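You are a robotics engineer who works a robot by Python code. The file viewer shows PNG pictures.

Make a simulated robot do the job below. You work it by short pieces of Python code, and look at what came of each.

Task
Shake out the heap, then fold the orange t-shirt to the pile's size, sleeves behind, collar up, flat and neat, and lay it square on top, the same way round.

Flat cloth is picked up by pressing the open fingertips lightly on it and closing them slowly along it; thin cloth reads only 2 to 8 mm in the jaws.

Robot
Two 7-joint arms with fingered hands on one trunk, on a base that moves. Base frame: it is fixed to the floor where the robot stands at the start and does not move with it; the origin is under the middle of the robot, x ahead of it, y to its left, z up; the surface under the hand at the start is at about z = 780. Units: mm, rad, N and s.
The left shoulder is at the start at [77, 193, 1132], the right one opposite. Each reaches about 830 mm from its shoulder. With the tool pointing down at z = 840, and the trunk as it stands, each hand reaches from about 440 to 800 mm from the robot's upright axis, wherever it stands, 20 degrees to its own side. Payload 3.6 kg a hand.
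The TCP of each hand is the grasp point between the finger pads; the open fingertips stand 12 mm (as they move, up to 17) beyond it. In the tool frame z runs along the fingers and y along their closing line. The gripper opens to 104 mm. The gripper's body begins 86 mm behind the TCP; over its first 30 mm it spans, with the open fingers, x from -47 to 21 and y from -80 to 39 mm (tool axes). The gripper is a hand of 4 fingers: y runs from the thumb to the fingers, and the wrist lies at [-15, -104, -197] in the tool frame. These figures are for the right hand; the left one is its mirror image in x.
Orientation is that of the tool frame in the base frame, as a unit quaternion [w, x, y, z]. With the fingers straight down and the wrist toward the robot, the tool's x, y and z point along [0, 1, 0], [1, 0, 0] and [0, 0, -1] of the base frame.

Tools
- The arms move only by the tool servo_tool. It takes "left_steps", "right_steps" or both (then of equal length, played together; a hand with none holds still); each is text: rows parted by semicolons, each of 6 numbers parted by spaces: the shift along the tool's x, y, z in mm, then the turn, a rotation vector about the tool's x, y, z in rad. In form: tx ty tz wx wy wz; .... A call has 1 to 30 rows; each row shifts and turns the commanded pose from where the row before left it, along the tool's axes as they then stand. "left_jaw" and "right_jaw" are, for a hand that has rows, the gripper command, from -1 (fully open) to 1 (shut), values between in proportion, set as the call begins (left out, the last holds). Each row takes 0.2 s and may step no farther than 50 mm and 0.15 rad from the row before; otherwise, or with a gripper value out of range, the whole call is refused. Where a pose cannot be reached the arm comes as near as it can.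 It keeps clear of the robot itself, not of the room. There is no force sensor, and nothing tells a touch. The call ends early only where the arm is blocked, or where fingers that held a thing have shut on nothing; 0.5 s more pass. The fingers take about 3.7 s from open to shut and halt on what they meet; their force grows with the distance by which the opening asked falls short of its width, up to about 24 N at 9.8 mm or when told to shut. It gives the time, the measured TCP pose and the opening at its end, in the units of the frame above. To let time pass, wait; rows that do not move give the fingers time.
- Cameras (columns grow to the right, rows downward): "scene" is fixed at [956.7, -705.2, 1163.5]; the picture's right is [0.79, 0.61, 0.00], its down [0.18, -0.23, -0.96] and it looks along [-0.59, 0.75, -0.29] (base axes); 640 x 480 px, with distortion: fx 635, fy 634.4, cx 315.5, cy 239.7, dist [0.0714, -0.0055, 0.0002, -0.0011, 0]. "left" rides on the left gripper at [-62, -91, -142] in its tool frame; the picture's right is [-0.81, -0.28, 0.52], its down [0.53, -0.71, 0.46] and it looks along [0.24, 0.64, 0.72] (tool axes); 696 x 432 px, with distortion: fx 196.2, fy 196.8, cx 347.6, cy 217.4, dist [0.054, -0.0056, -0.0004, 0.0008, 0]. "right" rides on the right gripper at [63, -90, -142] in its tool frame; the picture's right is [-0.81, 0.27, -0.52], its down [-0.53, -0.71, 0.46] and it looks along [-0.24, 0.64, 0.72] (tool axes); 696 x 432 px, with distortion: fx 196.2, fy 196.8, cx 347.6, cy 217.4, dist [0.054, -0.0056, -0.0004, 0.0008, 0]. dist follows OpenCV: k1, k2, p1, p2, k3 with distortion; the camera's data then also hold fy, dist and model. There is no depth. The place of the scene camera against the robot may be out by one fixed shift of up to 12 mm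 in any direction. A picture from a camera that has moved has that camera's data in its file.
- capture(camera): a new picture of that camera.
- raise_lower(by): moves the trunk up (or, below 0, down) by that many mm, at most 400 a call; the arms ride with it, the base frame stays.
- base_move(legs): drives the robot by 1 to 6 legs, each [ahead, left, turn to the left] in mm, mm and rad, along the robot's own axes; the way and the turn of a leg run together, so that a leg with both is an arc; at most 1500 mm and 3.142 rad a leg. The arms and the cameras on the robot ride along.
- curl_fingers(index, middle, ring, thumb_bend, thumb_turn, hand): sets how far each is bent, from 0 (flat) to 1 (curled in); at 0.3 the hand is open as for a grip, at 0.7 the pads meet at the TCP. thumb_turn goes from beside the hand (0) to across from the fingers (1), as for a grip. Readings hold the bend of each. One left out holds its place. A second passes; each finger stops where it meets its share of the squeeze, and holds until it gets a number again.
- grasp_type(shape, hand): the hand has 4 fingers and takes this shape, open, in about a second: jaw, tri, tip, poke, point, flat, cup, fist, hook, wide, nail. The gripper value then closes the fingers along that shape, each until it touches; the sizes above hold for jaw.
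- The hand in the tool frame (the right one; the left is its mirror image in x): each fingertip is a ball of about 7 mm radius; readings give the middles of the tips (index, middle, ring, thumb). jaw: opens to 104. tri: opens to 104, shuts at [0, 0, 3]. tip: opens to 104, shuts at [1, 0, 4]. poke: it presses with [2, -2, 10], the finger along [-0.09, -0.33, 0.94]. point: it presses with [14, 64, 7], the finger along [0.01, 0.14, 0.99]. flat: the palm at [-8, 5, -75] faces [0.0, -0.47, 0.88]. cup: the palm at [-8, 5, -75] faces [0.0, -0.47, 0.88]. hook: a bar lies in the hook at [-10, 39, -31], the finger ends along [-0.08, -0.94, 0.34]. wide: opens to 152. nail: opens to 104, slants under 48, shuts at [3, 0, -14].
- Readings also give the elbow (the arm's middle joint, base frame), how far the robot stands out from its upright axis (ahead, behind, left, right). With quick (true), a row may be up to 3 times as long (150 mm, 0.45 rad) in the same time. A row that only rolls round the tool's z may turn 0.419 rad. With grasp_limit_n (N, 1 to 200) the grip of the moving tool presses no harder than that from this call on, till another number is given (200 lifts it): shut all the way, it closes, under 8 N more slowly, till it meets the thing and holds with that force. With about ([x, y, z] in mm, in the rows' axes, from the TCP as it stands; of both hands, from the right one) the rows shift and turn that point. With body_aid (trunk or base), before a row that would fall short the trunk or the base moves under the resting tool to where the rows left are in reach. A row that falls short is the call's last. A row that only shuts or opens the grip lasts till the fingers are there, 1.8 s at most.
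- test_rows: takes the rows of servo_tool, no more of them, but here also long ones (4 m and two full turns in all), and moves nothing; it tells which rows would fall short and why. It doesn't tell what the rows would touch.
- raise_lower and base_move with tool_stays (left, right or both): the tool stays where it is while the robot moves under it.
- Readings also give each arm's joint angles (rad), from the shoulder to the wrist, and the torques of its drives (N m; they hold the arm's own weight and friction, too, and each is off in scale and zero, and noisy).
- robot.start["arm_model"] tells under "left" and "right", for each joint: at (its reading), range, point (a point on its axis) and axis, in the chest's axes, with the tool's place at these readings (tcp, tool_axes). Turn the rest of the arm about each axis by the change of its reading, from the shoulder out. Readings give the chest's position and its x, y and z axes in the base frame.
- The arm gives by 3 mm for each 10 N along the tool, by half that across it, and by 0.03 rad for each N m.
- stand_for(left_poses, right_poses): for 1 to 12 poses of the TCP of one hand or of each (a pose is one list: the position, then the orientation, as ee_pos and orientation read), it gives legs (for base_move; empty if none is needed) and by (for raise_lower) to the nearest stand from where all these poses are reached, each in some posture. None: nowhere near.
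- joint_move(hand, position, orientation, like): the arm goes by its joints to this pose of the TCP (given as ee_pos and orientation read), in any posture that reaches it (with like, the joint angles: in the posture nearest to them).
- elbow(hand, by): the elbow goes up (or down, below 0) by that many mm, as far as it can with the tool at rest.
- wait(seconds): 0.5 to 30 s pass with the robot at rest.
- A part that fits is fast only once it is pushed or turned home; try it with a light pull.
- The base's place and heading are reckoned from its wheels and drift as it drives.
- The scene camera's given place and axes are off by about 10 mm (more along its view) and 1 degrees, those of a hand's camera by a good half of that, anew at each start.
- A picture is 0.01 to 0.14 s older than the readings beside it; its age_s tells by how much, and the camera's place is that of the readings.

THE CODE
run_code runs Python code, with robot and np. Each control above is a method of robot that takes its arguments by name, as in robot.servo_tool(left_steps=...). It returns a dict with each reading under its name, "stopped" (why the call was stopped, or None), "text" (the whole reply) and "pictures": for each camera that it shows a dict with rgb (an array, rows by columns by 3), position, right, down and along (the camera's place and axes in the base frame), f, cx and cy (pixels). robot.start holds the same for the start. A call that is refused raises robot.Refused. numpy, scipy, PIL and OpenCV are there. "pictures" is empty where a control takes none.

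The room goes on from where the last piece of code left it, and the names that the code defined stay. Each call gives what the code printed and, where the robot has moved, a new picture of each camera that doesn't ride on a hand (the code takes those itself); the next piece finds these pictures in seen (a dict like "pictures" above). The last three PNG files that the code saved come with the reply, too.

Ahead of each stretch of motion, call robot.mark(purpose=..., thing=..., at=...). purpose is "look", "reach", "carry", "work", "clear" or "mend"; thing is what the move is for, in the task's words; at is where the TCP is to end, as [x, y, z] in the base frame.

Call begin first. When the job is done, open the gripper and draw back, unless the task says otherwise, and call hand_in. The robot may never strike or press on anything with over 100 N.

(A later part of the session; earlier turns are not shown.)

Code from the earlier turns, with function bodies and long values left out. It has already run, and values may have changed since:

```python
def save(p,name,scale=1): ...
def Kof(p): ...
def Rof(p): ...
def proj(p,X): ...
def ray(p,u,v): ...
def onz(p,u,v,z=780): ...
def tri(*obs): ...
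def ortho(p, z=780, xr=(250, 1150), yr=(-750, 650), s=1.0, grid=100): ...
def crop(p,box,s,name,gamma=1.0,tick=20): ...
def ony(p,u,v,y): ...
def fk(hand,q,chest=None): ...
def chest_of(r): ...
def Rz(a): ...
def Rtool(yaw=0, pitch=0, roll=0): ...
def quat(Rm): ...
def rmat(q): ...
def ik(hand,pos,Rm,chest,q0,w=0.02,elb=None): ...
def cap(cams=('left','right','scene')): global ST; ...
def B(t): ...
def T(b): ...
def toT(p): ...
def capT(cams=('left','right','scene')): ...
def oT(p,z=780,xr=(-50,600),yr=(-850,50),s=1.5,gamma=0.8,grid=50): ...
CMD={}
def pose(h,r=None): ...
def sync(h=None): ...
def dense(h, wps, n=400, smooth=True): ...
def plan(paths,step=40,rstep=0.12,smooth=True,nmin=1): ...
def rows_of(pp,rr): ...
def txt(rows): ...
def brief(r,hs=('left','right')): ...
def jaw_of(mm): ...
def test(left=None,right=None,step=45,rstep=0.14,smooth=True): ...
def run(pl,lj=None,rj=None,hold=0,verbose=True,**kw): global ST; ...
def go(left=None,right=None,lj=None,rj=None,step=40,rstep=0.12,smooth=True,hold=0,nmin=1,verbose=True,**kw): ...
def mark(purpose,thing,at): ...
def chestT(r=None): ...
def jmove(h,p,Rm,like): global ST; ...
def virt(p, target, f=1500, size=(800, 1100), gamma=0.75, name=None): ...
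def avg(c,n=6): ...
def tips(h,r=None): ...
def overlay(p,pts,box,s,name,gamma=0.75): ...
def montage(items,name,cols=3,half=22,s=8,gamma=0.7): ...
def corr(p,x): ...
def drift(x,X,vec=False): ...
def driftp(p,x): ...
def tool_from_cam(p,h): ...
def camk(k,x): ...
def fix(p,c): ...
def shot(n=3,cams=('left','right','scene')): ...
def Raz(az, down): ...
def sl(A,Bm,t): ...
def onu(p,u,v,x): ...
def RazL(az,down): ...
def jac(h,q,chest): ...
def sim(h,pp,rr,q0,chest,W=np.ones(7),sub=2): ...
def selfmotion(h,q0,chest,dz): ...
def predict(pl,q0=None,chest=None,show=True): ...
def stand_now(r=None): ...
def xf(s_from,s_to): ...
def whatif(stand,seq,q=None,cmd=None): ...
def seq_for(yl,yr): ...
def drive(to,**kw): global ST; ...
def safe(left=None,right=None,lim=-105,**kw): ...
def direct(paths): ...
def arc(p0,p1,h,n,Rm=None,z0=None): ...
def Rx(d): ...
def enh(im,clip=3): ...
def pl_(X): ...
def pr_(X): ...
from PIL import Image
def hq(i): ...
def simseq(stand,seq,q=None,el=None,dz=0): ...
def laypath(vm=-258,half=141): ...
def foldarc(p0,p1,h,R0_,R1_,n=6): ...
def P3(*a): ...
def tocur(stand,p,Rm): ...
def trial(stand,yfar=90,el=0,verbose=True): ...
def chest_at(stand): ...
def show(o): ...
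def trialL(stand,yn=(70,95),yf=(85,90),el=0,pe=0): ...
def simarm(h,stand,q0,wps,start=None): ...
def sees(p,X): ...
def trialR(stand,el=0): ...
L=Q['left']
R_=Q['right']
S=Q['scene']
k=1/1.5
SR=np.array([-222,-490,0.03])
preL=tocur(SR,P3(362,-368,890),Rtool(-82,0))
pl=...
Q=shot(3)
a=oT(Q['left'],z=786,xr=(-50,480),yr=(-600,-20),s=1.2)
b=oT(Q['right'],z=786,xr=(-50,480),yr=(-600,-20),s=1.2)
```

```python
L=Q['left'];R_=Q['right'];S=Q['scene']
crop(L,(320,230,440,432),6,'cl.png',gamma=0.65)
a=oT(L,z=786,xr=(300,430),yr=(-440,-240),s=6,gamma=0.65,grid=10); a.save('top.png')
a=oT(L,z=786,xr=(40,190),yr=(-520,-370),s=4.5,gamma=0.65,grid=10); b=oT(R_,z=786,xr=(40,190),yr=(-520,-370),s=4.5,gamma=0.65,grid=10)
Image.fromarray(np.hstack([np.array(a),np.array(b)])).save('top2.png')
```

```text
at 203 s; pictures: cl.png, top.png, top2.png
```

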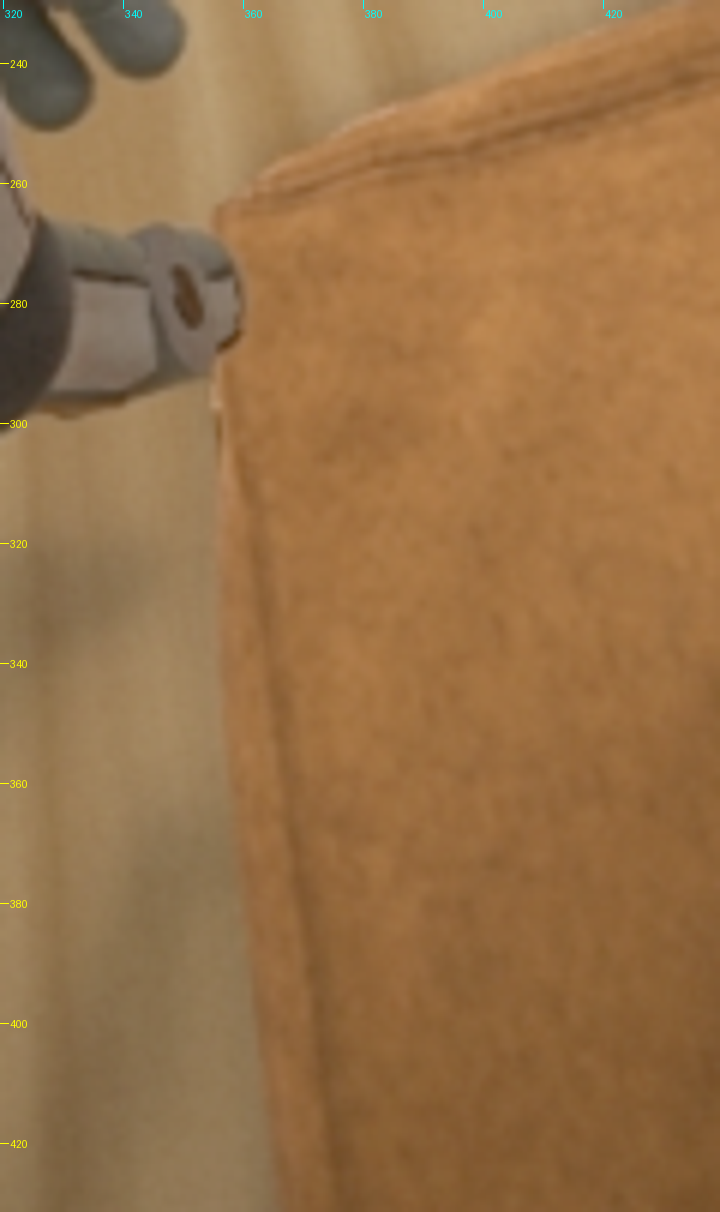

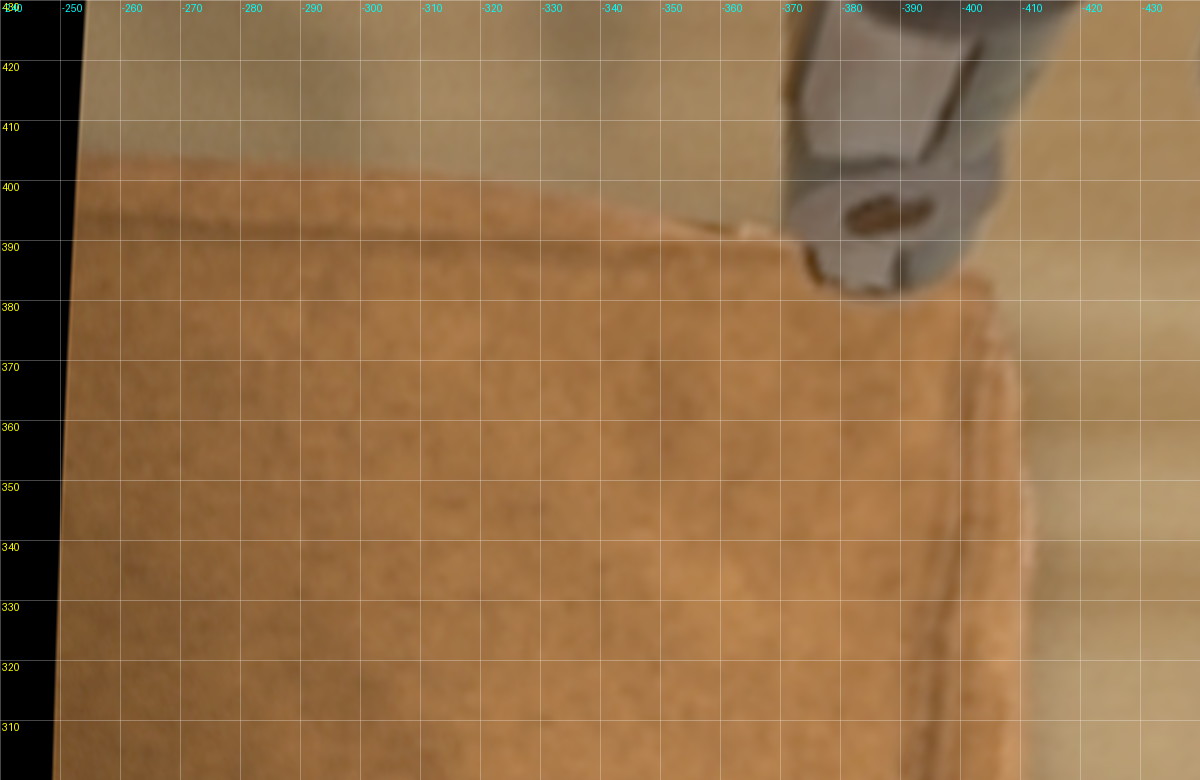

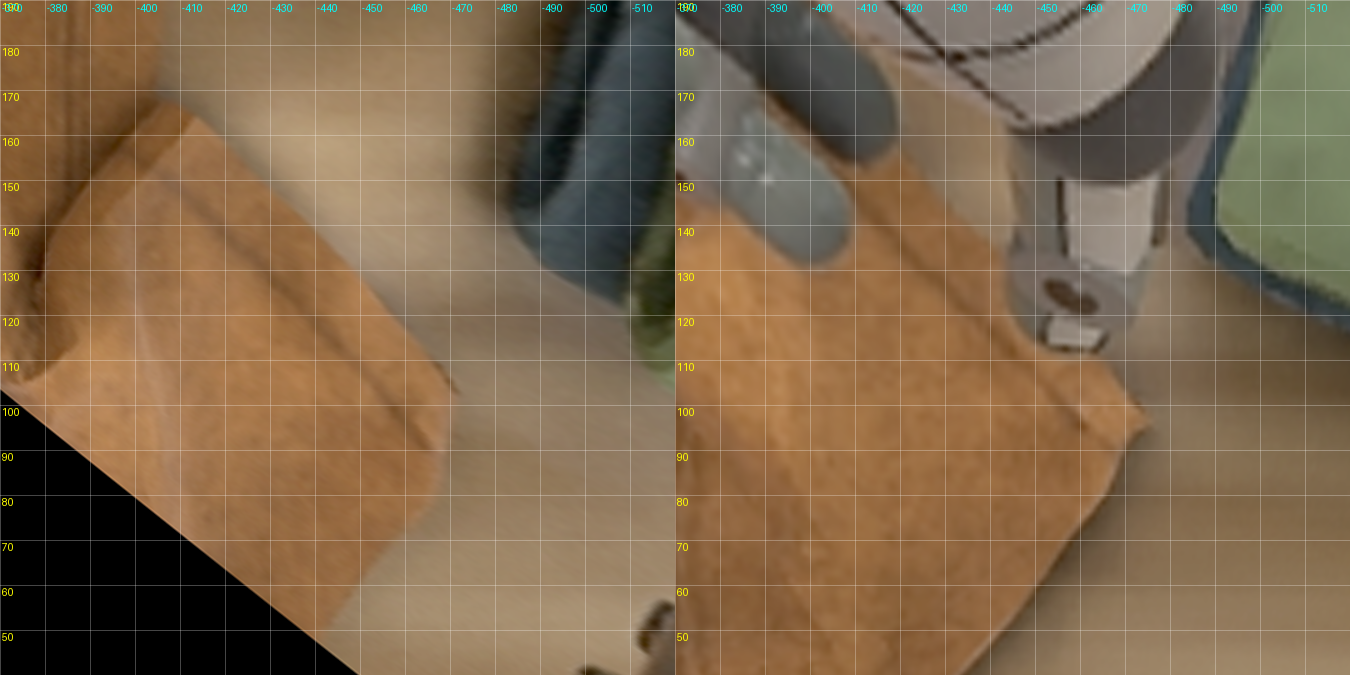

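```python
mark('reach','right cuff and right hem corner of the orange t-shirt',np.array([358,-398,792.]))
RLg=Rtool(-88,1); RRg=Rtool(88,1)
pl=safe(left=[(P3(357,-396,835),RLg),(P3(358,-398,803),RLg)],right=[(P3(93,-461,835),RRg),(P3(94,-462,803),RRg)],step=22)
r=run(pl)
Q=shot(3)
print(tips('left').round(1)); print(tips('right').round(1))
crop(Q['left'],(280,190,440,330),5,'cl.png',gamma=0.65)
crop(Q['right'],(260,190,420,330),5,'cr.png',gamma=0.65)
```

```text
left rows 5 elbow v max -189.0 z min 973.0 end [  90. -217.  973.] wrist v max -273.0 err 0.0 q [ 1.48  0.29 -0.66  1.03  1.31 -1.49 -1.19]
right rows 5 elbow v max -841.0 z min 1093.0 end [ 122. -843. 1093.] wrist v max -560.0 err 0.0 q [ 2.    0.66 -1.98  2.27  0.99 -0.63  0.32]
left T [ 357.4 -397.7  803.4] err [-0.6  0.3  0.4] 0.005 open 23.5 elbow [  89. -217.  973.] q [ 1.48  0.29 -0.66  1.03  1.31 -1.49 -1.19]
right T [  92.3 -462.3  802.8] err [-1.7 -0.3 -0.2] 0.004 open 23.5 elbow [ 121. -843. 1093.] q [ 2.    0.66 -1.98  2.27  0.98 -0.63  0.32]
t 204.4 stopped None trunk [-366.0, 170.0]
[[ 352.2 -417.3  799.3]
 [ 369.6 -418.   799.9]
 [ 384.7 -416.3  803.3]
 [ 356.4 -377.4  799.8]]
[[  86.9 -443.3  799.2]
 [ 104.  -443.6  799.1]
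 [ 120.7 -444.4  803.2]
 [  91.8 -482.   799.3]]
at 204 s; pictures: scene, cl.png, cr.png
```

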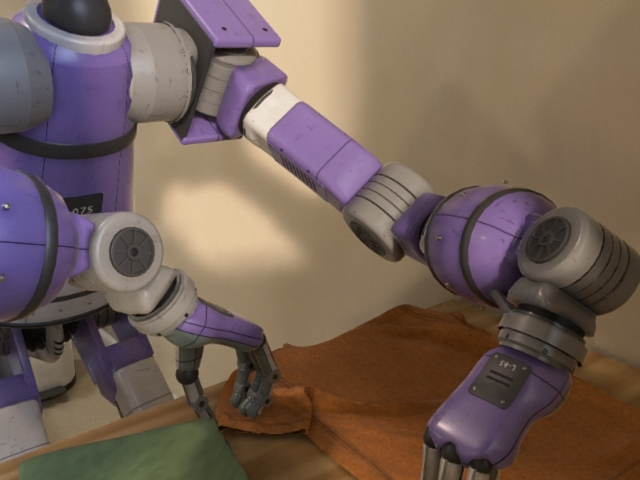

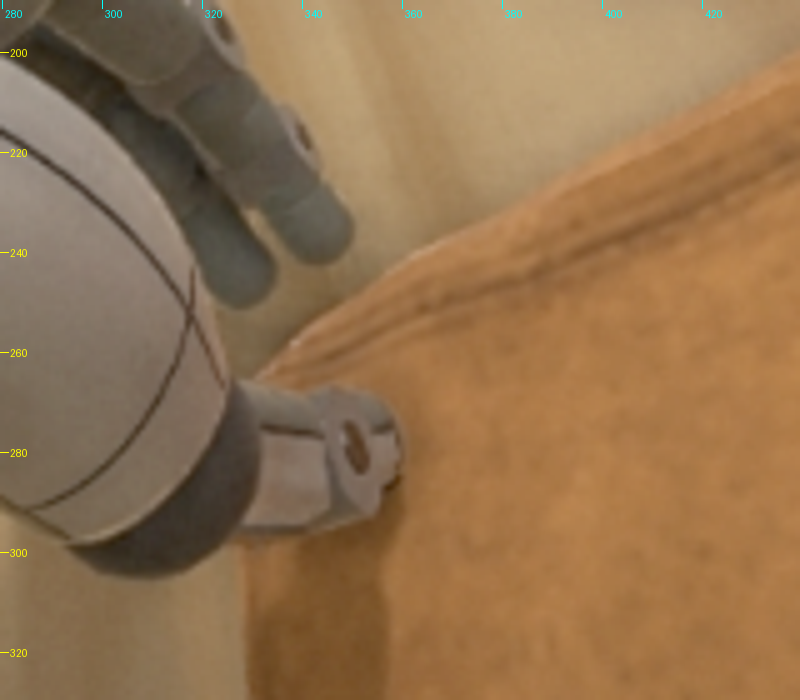

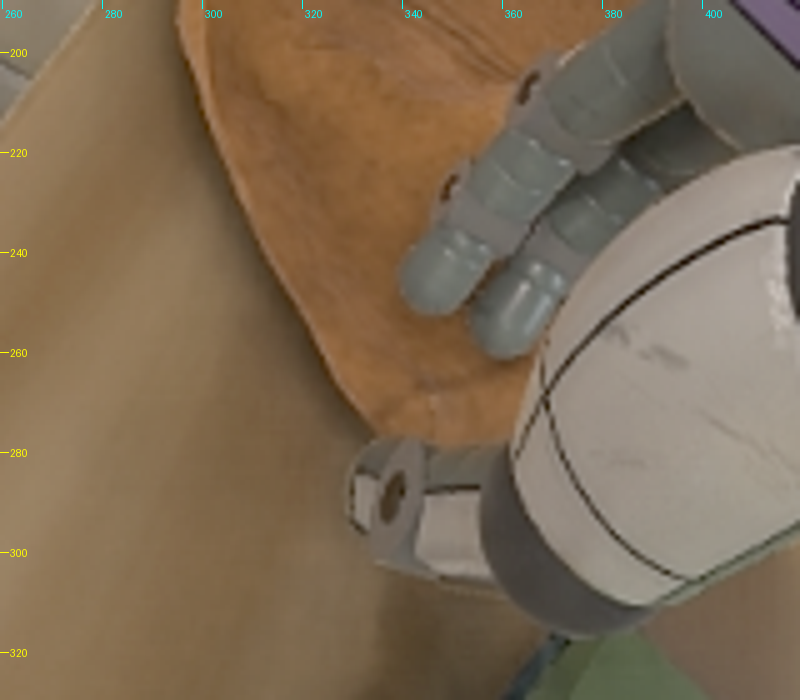

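```python
r=go(left=[(P3(358.5,-398,790.5),None)],right=[(P3(95,-462,790.5),None)],nmin=2,verbose=True)
r=go(left=[(None,None)],right=[(None,None)],lj=0,rj=0)
mark('work','fold the right side of the orange t-shirt in',np.array([358,-306,800.]))
FL=foldarc((358.5,-398,790.5),(358,-307,800),42,RLg,Rtool(-90,6),n=8)
FR=foldarc((95,-462,790.5),(80,-233,806),98,RRg,Rtool(104,-8),n=8)
plF=safe(left=FL,right=FR,step=20)
print(plF['right'][0].round()); print(plF['left'][0].round())
```

```text
left T [ 357.8 -398.1  793.2] err [-0.7 -0.1  2.7] 0.005 open 24.0 elbow [  89. -220.  970.] q [ 1.47  0.28 -0.66  1.    1.3  -1.48 -1.22]
right T [  94.1 -461.4  792.8] err [-0.9  0.6  2.3] 0.004 open 24.0 elbow [ 120. -842. 1086.] q [ 1.97  0.66 -1.98  2.24  0.96 -0.62  0.31]
t 205.3 stopped None trunk [-366.0, 170.0]
left T [ 357.6 -398.1  793.5] err [-0.9 -0.1  3. ] 0.005 open 0.0 elbow [  88. -219.  970.] q [ 1.47  0.28 -0.66  1.    1.3  -1.48 -1.22]
right T [  94.6 -461.6  793.5] err [-0.4  0.4  3. ] 0.006 open 0.0 elbow [ 121. -842. 1087.] q [ 1.97  0.66 -1.98  2.24  0.96 -0.62  0.31]
t 207.3 stopped None trunk [-366.0, 170.0]
left rows 17 elbow v max -181.0 z min 973.0 end [  84. -183.  986.] wrist v max -183.0 err 0.0 q [ 1.5   0.4  -0.57  0.83  1.43 -1.58 -1.47]
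right rows 17 elbow v max -578.0 z min 1099.0 end [ 145. -578. 1100.] wrist v max -303.0 err 0.0 q [ 2.03 -0.21 -1.88  1.51  1.52 -0.77 -0.03]
[[  95. -462.  790.]
 [  95. -456.  809.]
 [  94. -447.  826.]
 [  93. -437.  842.]
 [  93. -425.  856.]
 [  92. -412.  869.]
 [  91. -396.  881.]
 [  90. -379.  889.]
 [  88. -361.  895.]
 [  87. -342.  896.]
 [  86. -323.  894.]
 [  85. -305.  890.]
 [  84. -288.  881.]
 [  83. -273.  870.]
 [  82. -260.  856.]
 [  81. -249.  841.]
 [  80. -240.  824.]
 [  80. -233.  806.]]
[[ 358. -398.  790.]
 [ 358. -395.  798.]
 [ 358. -392.  806.]
 [ 358. -388.  813.]
 [ 358. -383.  819.]
 [ 358. -378.  825.]
 [ 358. -372.  830.]
 [ 358. -365.  834.]
 [ 358. -358.  836.]
 [ 358. -350.  837.]
 [ 358. -343.  837.]
 [ 358. -336.  835.]
 [ 358. -329.  832.]
 [ 358. -323.  827.]
 [ 358. -318.  821.]
 [ 358. -313.  815.]
 [ 358. -310.  808.]
 [ 358. -307.  800.]]
at 207 s; pictures: scene
```

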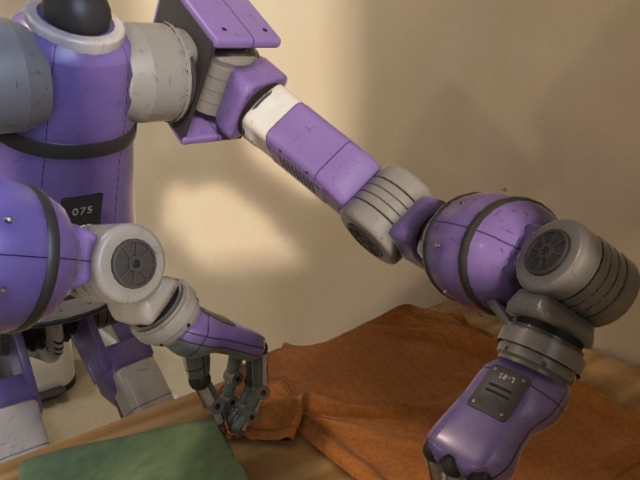

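```python
def part(pl,i,j): return {h:(pl[h][0][i:j+1],pl[h][1][i:j+1]) for h in pl}
r=run(part(plF,0,7))
Q=shot(2)
Image.fromarray(np.vstack([Q['left']['rgb'],Q['right']['rgb']]).astype(np.uint8)).resize((1044,1296)).save('lr.png')
crop(Q['scene'],(160,260,640,480),2.6,'s.png',gamma=0.7)
```

```text
left T [ 356.8 -365.   834.2] err [-1.5  0.1  0.6] 0.005 open 0.0 elbow [  88. -197.  983.] q [ 1.5   0.35 -0.6   1.04  1.37 -1.57 -1.22]
right T [  88.1 -379.1  888.9] err [-1.5  0.2  0.3] 0.006 open 0.0 elbow [ 159. -751. 1157.] q [ 2.21  0.35 -1.82  2.16  1.36 -0.76  0.29]
t 209.2 stopped None trunk [-366.0, 170.0]
Traceback (most recent call last):
  File "code120", line 5, in <module>
    crop(Q['scene'],(160,260,640,480),2.6,'s.png',gamma=0.7)
    ~~~~^^^^^^^^^^^^^^^^^^^^^^^^^^^^^^^^^^^^^^^^^^^^^^^^^^^^
  File "code3", line 5, in crop
    im=Image.fromarray(a).resize(((box[2]-box[0])*s,(box[3]-box[1])*s),Image.BICUBIC)
TypeError: 'float' object cannot be interpreted as an integer
at 209 s; pictures: scene, lr.png
```

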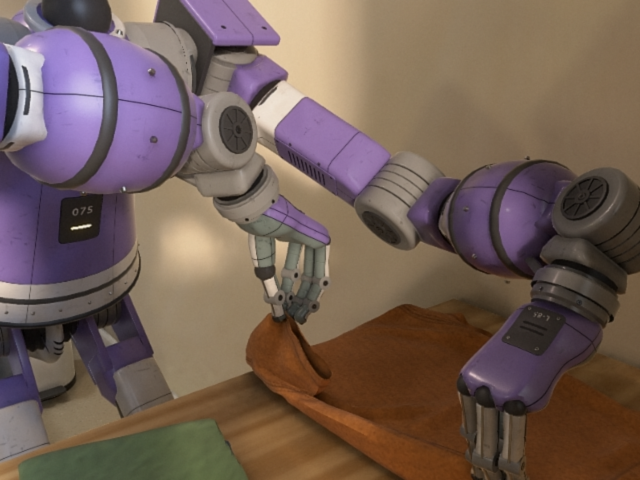

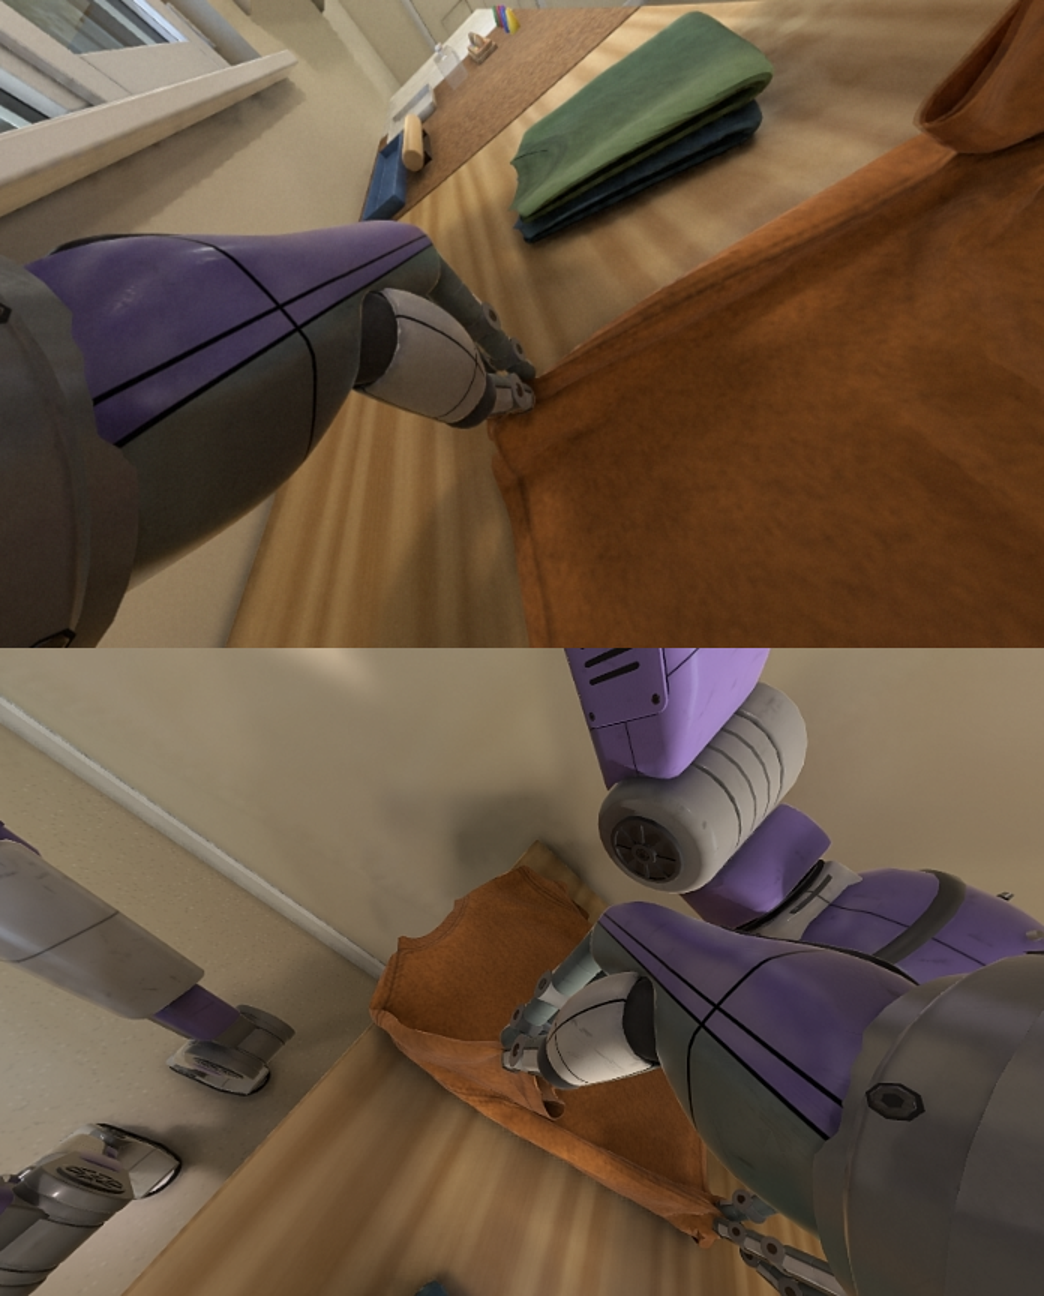

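```python
RRe=Rtool(106,-8); RLe=Rtool(-90,6)
Rr=CMD['right'][1]; Rl=CMD['left'][1]
pl=safe(left=[(P3(358,-350,838),sl(Rl,RLe,.25)),(P3(358,-332,833),sl(Rl,RLe,.5)),(P3(358,-316,819),sl(Rl,RLe,.75)),(P3(358,-309,806),RLe)],
        right=[(P3(78,-340,906),sl(Rr,RRe,.25)),(P3(73,-292,894),sl(Rr,RRe,.5)),(P3(72,-248,856),sl(Rr,RRe,.75)),(P3(73,-230,818),RRe)],step=20)
r=run(pl)
Q=shot(3); Q40=Q
Image.fromarray(np.vstack([Q['left']['rgb'],Q['right']['rgb']]).astype(np.uint8)).resize((1044,1296)).save('lr.png')
crop(Q['scene'],(200,260,640,480),3,'s.png',gamma=0.7)
a=oT(Q['left'],z=788,xr=(-50,480),yr=(-500,-20),s=1.3); b=oT(Q['right'],z=788,xr=(-50,480),yr=(-500,-20),s=1.3)
Image.fromarray(np.hstack([np.array(a),np.array(b)])).save('top.png')
```

```text
left rows 10 elbow v max -181.0 z min 986.0 end [  84. -182.  986.] wrist v max -185.0 err 0.0 q [ 1.5   0.4  -0.56  0.86  1.43 -1.59 -1.45]
right rows 10 elbow v max -575.0 z min 1105.0 end [ 145. -575. 1105.] wrist v max -299.0 err 0.0 q [ 2.04 -0.22 -1.85  1.52  1.55 -0.8  -0.06]
left T [ 356.5 -309.1  806.2] err [-1.5 -0.1  0.2] 0.005 open 0.0 elbow [  81. -177.  986.] q [ 1.5   0.42 -0.6   0.89  1.46 -1.57 -1.44]
right T [  71.3 -229.7  818.3] err [-1.7  0.3  0.3] 0.005 open 0.0 elbow [ 138. -586. 1050.] q [ 1.84 -0.18 -1.66  1.53  1.34 -1.02 -0.08]
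t 211.9 stopped None trunk [-366.0, 170.0]
at 212 s; pictures: scene, lr.png, s.png, top.png
```

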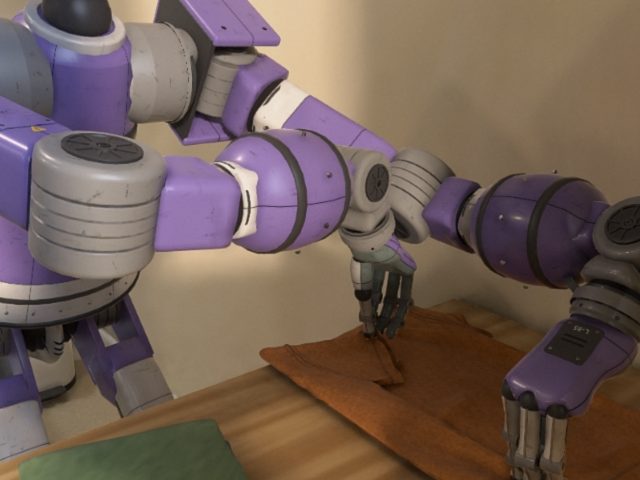

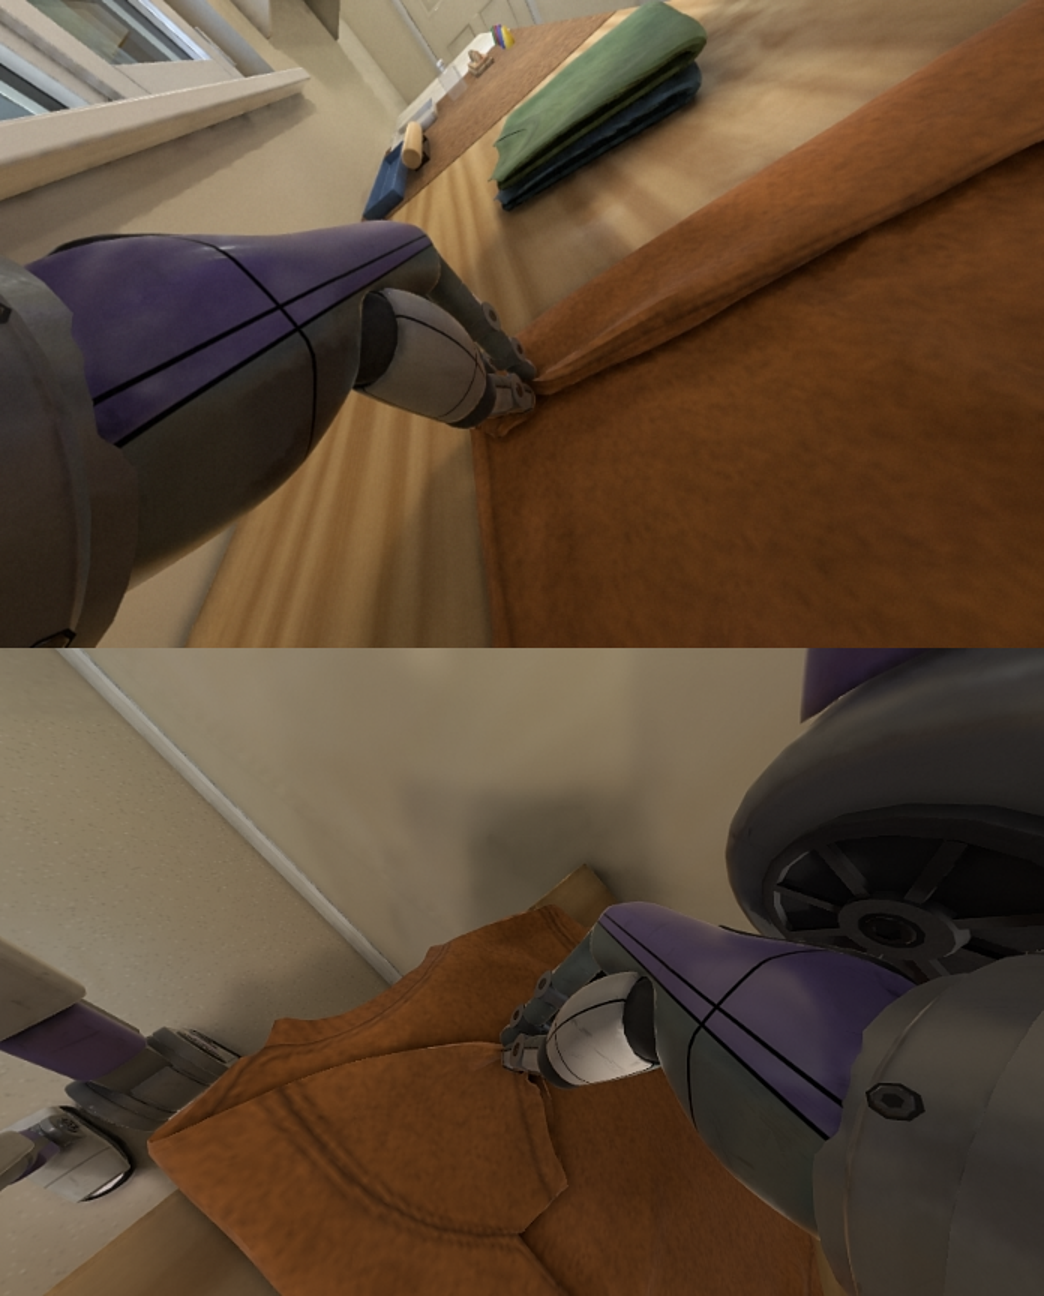

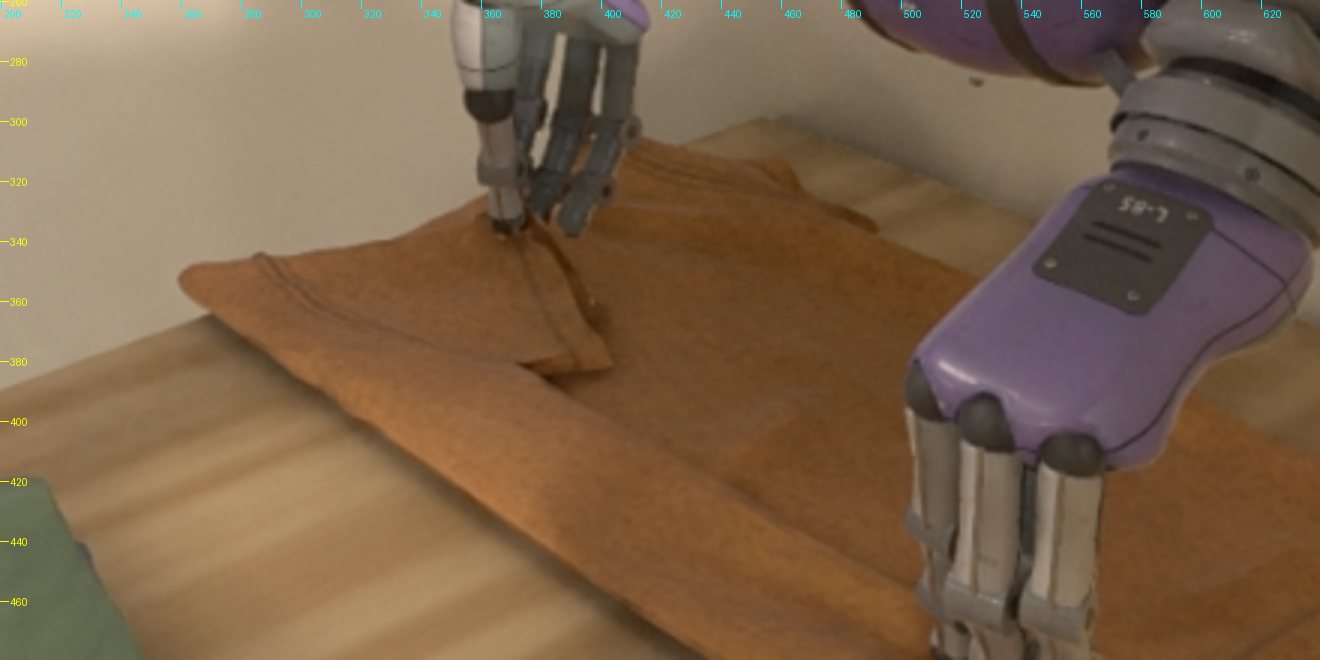

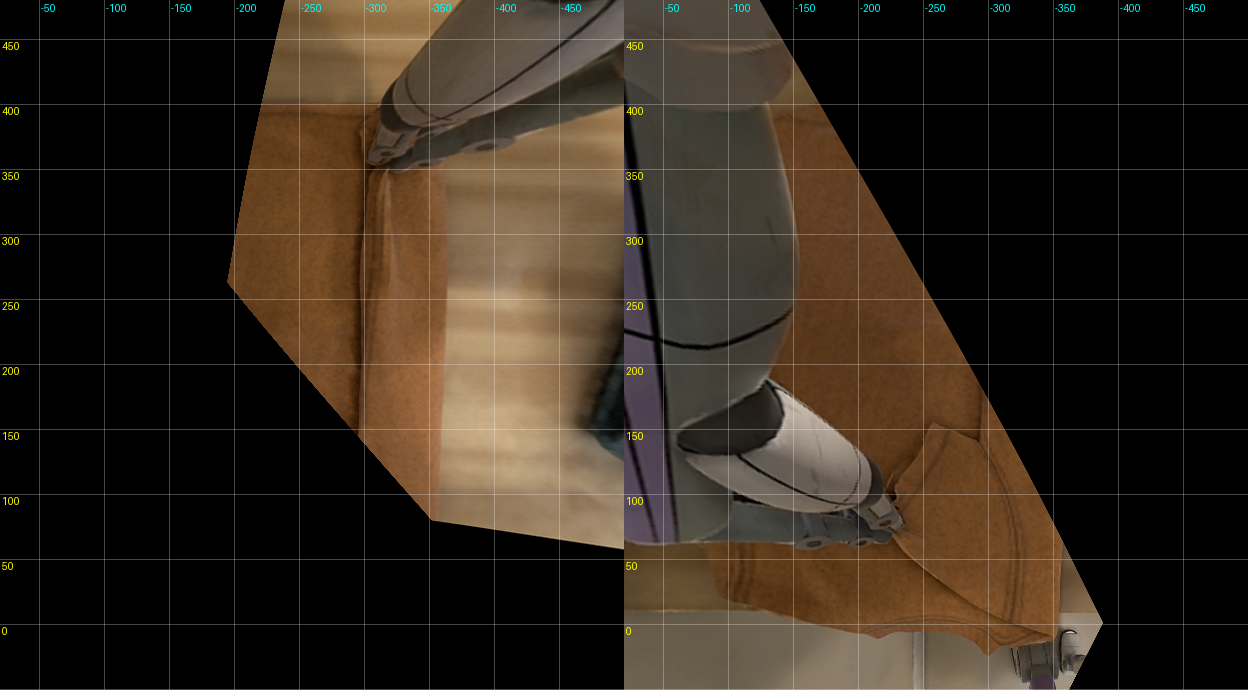

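```python
def ismask(rgb):
    a=rgb.astype(float); return (a[...,0]>1.55*a[...,1])&(a[...,0]>2.4*a[...,2])&(a[...,0]>35)
def edge_scan(p,us,v0,v1,z=788,r=8):
    # walk along v on plane z from v0 (inside) to v1 (outside), find cloth boundary, then tangent-circle solve
    out=[]
    a=p['rgb'].astype(float); ratio=a[...,0]/(a[...,1]+1)
    from scipy.ndimage import map_coordinates
    for u in us:
        vs=np.linspace(v0,v1,int(abs(v1-v0)*2)+1); px=np.array([proj(p,P3(u,v,z)) for v in vs])
        ok=(px[:,0]>1)&(px[:,0]<a.shape[1]-2)&(px[:,1]>1)&(px[:,1]<a.shape[0]-2)
        if not ok.all(): continue
        s=map_coordinates(ratio,[px[:,1],px[:,0]],order=1); th=(np.median(s[:12])+np.median(s[-12:]))/2
        if np.median(s[:12])-np.median(s[-12:])<0.2: continue
        i=np.where(s>th)[0].max(); X=P3(u,vs[i],z); d=X-p['position']
        sg=np.sign(v1-v0); n=np.hypot(d[1],d[2])/abs(d[2])
        out.append((u,round(vs[i],1),round(vs[i]-sg*r*n+sg*r,1)))
    return out
print('left',edge_scan(Q['left'],(100,150,200,250,300,330),-335,-390))
print('scene',edge_scan(Q['scene'],(25,50,100,150,200,240),-325,-390))
print('right',edge_scan(Q['right'],(15,30,45),-330,-365))
print(Q['left']['position'],Q['right']['position'])
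print('corner',tri((Q['right'],148/1.5,(1141-648)/1.5),(Q['scene'],259.5,353)))
print('neck R',onz(Q['right'],274/1.5,(1020-648)/1.5,778).round())
```

```text
left [(100, np.float64(-356.0), np.float64(-352.5)), (150, np.float64(-358.0), np.float64(-354.4)), (200, np.float64(-360.0), np.float64(-356.3)), (250, np.float64(-363.0), np.float64(-359.2)), (300, np.float64(-362.5), np.float64(-358.7)), (330, np.float64(-359.5), np.float64(-355.8))]
scene [(25, np.float64(-353.5), np.float64(-349.9)), (50, np.float64(-355.0), np.float64(-351.4)), (100, np.float64(-355.5), np.float64(-351.9)), (150, np.float64(-357.5), np.float64(-354.0)), (200, np.float64(-359.0), np.float64(-355.5)), (240, np.float64(-359.0), np.float64(-355.5))]
right [(15, np.float64(-354.0), np.float64(-353.7)), (30, np.float64(-354.5), np.float64(-354.2)), (45, np.float64(-355.0), np.float64(-354.7))]
[ 298.65128352 -213.68393364  924.84353091] [  26.84721162 -308.48145585  967.21546958]
corner (array([  -9.2, -349.1,  791.1]), [1.1, 1.1])
neck R [ -27. -300.  778.]
at 212 s; pictures: none, as the robot has not moved
```

```python
pl=safe(left=[(P3(358,-293,805),Rtool(-90,6)),(P3(358,-281,800),Rtool(-90,6))],right=[(P3(73,-218,812),Rtool(106,-2)),(P3(72,-209,803),Rtool(106,3))],step=10)
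r=run(pl)
Q=shot(3); Q41=Q
print('left',edge_scan(Q['left'],(100,150,200,250,300,330),-320,-380))
print('scene',edge_scan(Q['scene'],(25,50,100,150,200,240),-315,-380))
print('right',edge_scan(Q['right'],(15,30,45,60),-320,-360))
crop(Q['scene'],(200,260,640,480),3,'s.png',gamma=0.7)
a=oT(Q['left'],z=788,xr=(-50,480),yr=(-500,-20),s=1.3); b=oT(Q['right'],z=788,xr=(-50,480),yr=(-500,-20),s=1.3)
Image.fromarray(np.hstack([np.array(a),np.array(b)])).save('top.png')
```

```text
left rows 3 elbow v max -173.0 z min 991.0 end [  84. -173.  995.] wrist v max -157.0 err 0.0 q [ 1.53  0.43 -0.59  0.78  1.47 -1.6  -1.53]
right rows 3 elbow v max -592.0 z min 1017.0 end [ 133. -603. 1017.] wrist v max -304.0 err 0.0 q [ 1.73 -0.13 -1.65  1.52  1.31 -0.84 -0.18]
left T [ 356.8 -281.2  800.7] err [-1.2 -0.2  0.7] 0.001 open 0.0 elbow [  82. -171.  993.] q [ 1.52  0.44 -0.59  0.8   1.47 -1.6  -1.52]
right T [  71.3 -209.4  803.3] err [-0.7 -0.4  0.3] 0.006 open 0.0 elbow [ 127. -604. 1006.] q [ 1.68 -0.13 -1.6   1.52  1.26 -0.89 -0.18]
t 213.0 stopped None trunk [-366.0, 170.0]
left [(100, np.float64(-347.5), np.float64(-342.8)), (150, np.float64(-347.0), np.float64(-342.3)), (200, np.float64(-350.5), np.float64(-345.7)), (250, np.float64(-351.0), np.float64(-346.1)), (300, np.float64(-348.5), np.float64(-343.8)), (330, np.float64(-347.5), np.float64(-342.8))]
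scene [(25, np.float64(-343.5), np.float64(-339.7)), (50, np.float64(-345.0), np.float64(-341.3)), (100, np.float64(-346.5), np.float64(-342.8)), (150, np.float64(-350.5), np.float64(-346.9)), (200, np.float64(-351.5), np.float64(-347.9)), (240, np.float64(-350.0), np.float64(-346.3))]
right []
at 213 s; pictures: scene, s.png, top.png
```

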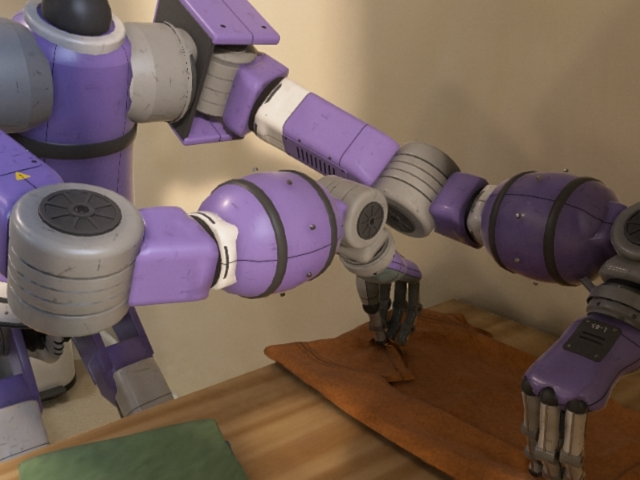

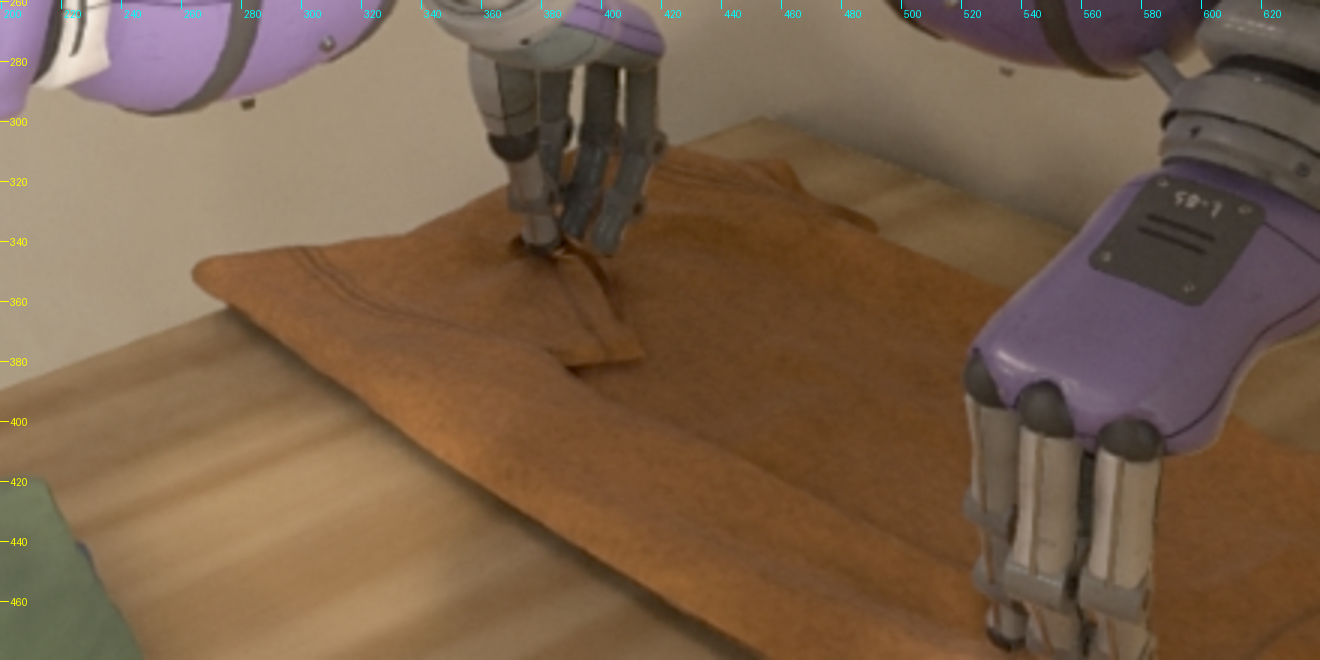

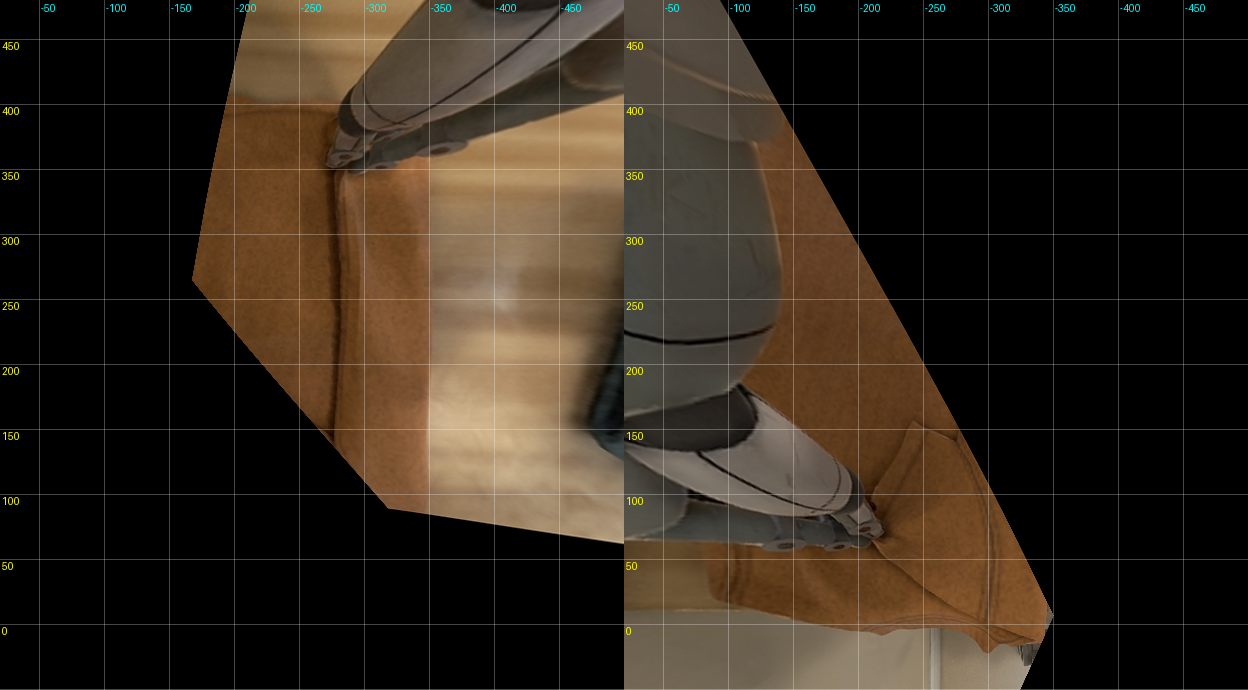

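```python
mark('clear','right flap of the orange t-shirt',np.array([358,-262,850.]))
pl=safe(left=[(P3(358,-270,803),None)],right=[(P3(69,-199,806),None)],step=3)
r=run(pl,lj=22,rj=22,verbose=False)
pl=safe(left=[(P3(358,-258,808),None),(P3(356,-256,835),None),(P3(352,-290,890),Rtool(-65,4))],
        right=[(P3(66,-189,811),None),(P3(66,-200,835),Rtool(104,4)),(P3(80,-300,880),Rtool(88,4))],step=24)
r=run(pl)
Q=shot(3); Q42=Q
print('left',edge_scan(Q['left'],(100,150,200,250,300,330),-320,-380))
print('scene',edge_scan(Q['scene'],(25,50,100,150,200,240),-315,-380))
print('right',edge_scan(Q['right'],(15,30,45,60),-320,-360))
crop(Q['scene'],(200,260,640,480),3,'s.png',gamma=0.7)
a=oT(Q['left'],z=788,xr=(-50,480),yr=(-500,-20),s=1.3); b=oT(Q['right'],z=788,xr=(-50,480),yr=(-500,-20),s=1.3)
Image.fromarray(np.hstack([np.array(a),np.array(b)])).save('top.png')
```

```text
left rows 4 elbow v max -170.0 z min 996.0 end [  85. -170.  999.] wrist v max -146.0 err 0.0 q [ 1.54  0.44 -0.59  0.75  1.47 -1.61 -1.56]
right rows 4 elbow v max -594.0 z min 1006.0 end [ 125. -594. 1007.] wrist v max -305.0 err 0.0 q [ 1.68 -0.16 -1.6   1.48  1.28 -0.89 -0.2 ]
left rows 7 elbow v max -126.0 z min 985.0 end [  47. -126.  985.] wrist v max -132.0 err 0.0 q [ 1.42  0.6  -0.51  1.38  1.38 -1.47 -0.78]
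right rows 7 elbow v max -587.0 z min 1012.0 end [ 149. -699. 1031.] wrist v max -298.0 err 0.0 q [ 1.77  0.18 -1.49  2.04  1.03 -1.06  0.38]
left T [ 350.3 -290.   890.7] err [-1.7 -0.   0.7] 0.002 open 23.3 elbow [  45. -123.  985.] q [ 1.42  0.61 -0.52  1.39  1.38 -1.47 -0.77]
right T [  78.9 -299.9  880.8] err [-1.1  0.1  0.8] 0.003 open 23.5 elbow [ 149. -700. 1030.] q [ 1.77  0.18 -1.49  2.05  1.02 -1.07  0.39]
t 216.1 stopped None trunk [-366.0, 170.0]
left [(150, np.float64(-346.5), np.float64(-345.5)), (200, np.float64(-347.5), np.float64(-346.5)), (250, np.float64(-349.0), np.float64(-348.0)), (300, np.float64(-349.0), np.float64(-348.0)), (330, np.float64(-349.0), np.float64(-348.0))]
scene [(25, np.float64(-341.5), np.float64(-337.7)), (100, np.float64(-346.0), np.float64(-342.3)), (150, np.float64(-350.0), np.float64(-346.3)), (200, np.float64(-353.0), np.float64(-349.4)), (240, np.float64(-353.5), np.float64(-349.9))]
right [(15, np.float64(-343.5), np.float64(-343.3)), (30, np.float64(-343.5), np.float64(-343.3)), (45, np.float64(-342.5), np.float64(-342.3)), (60, np.float64(-343.5), np.float64(-343.3))]
at 216 s; pictures: scene, s.png, top.png
```

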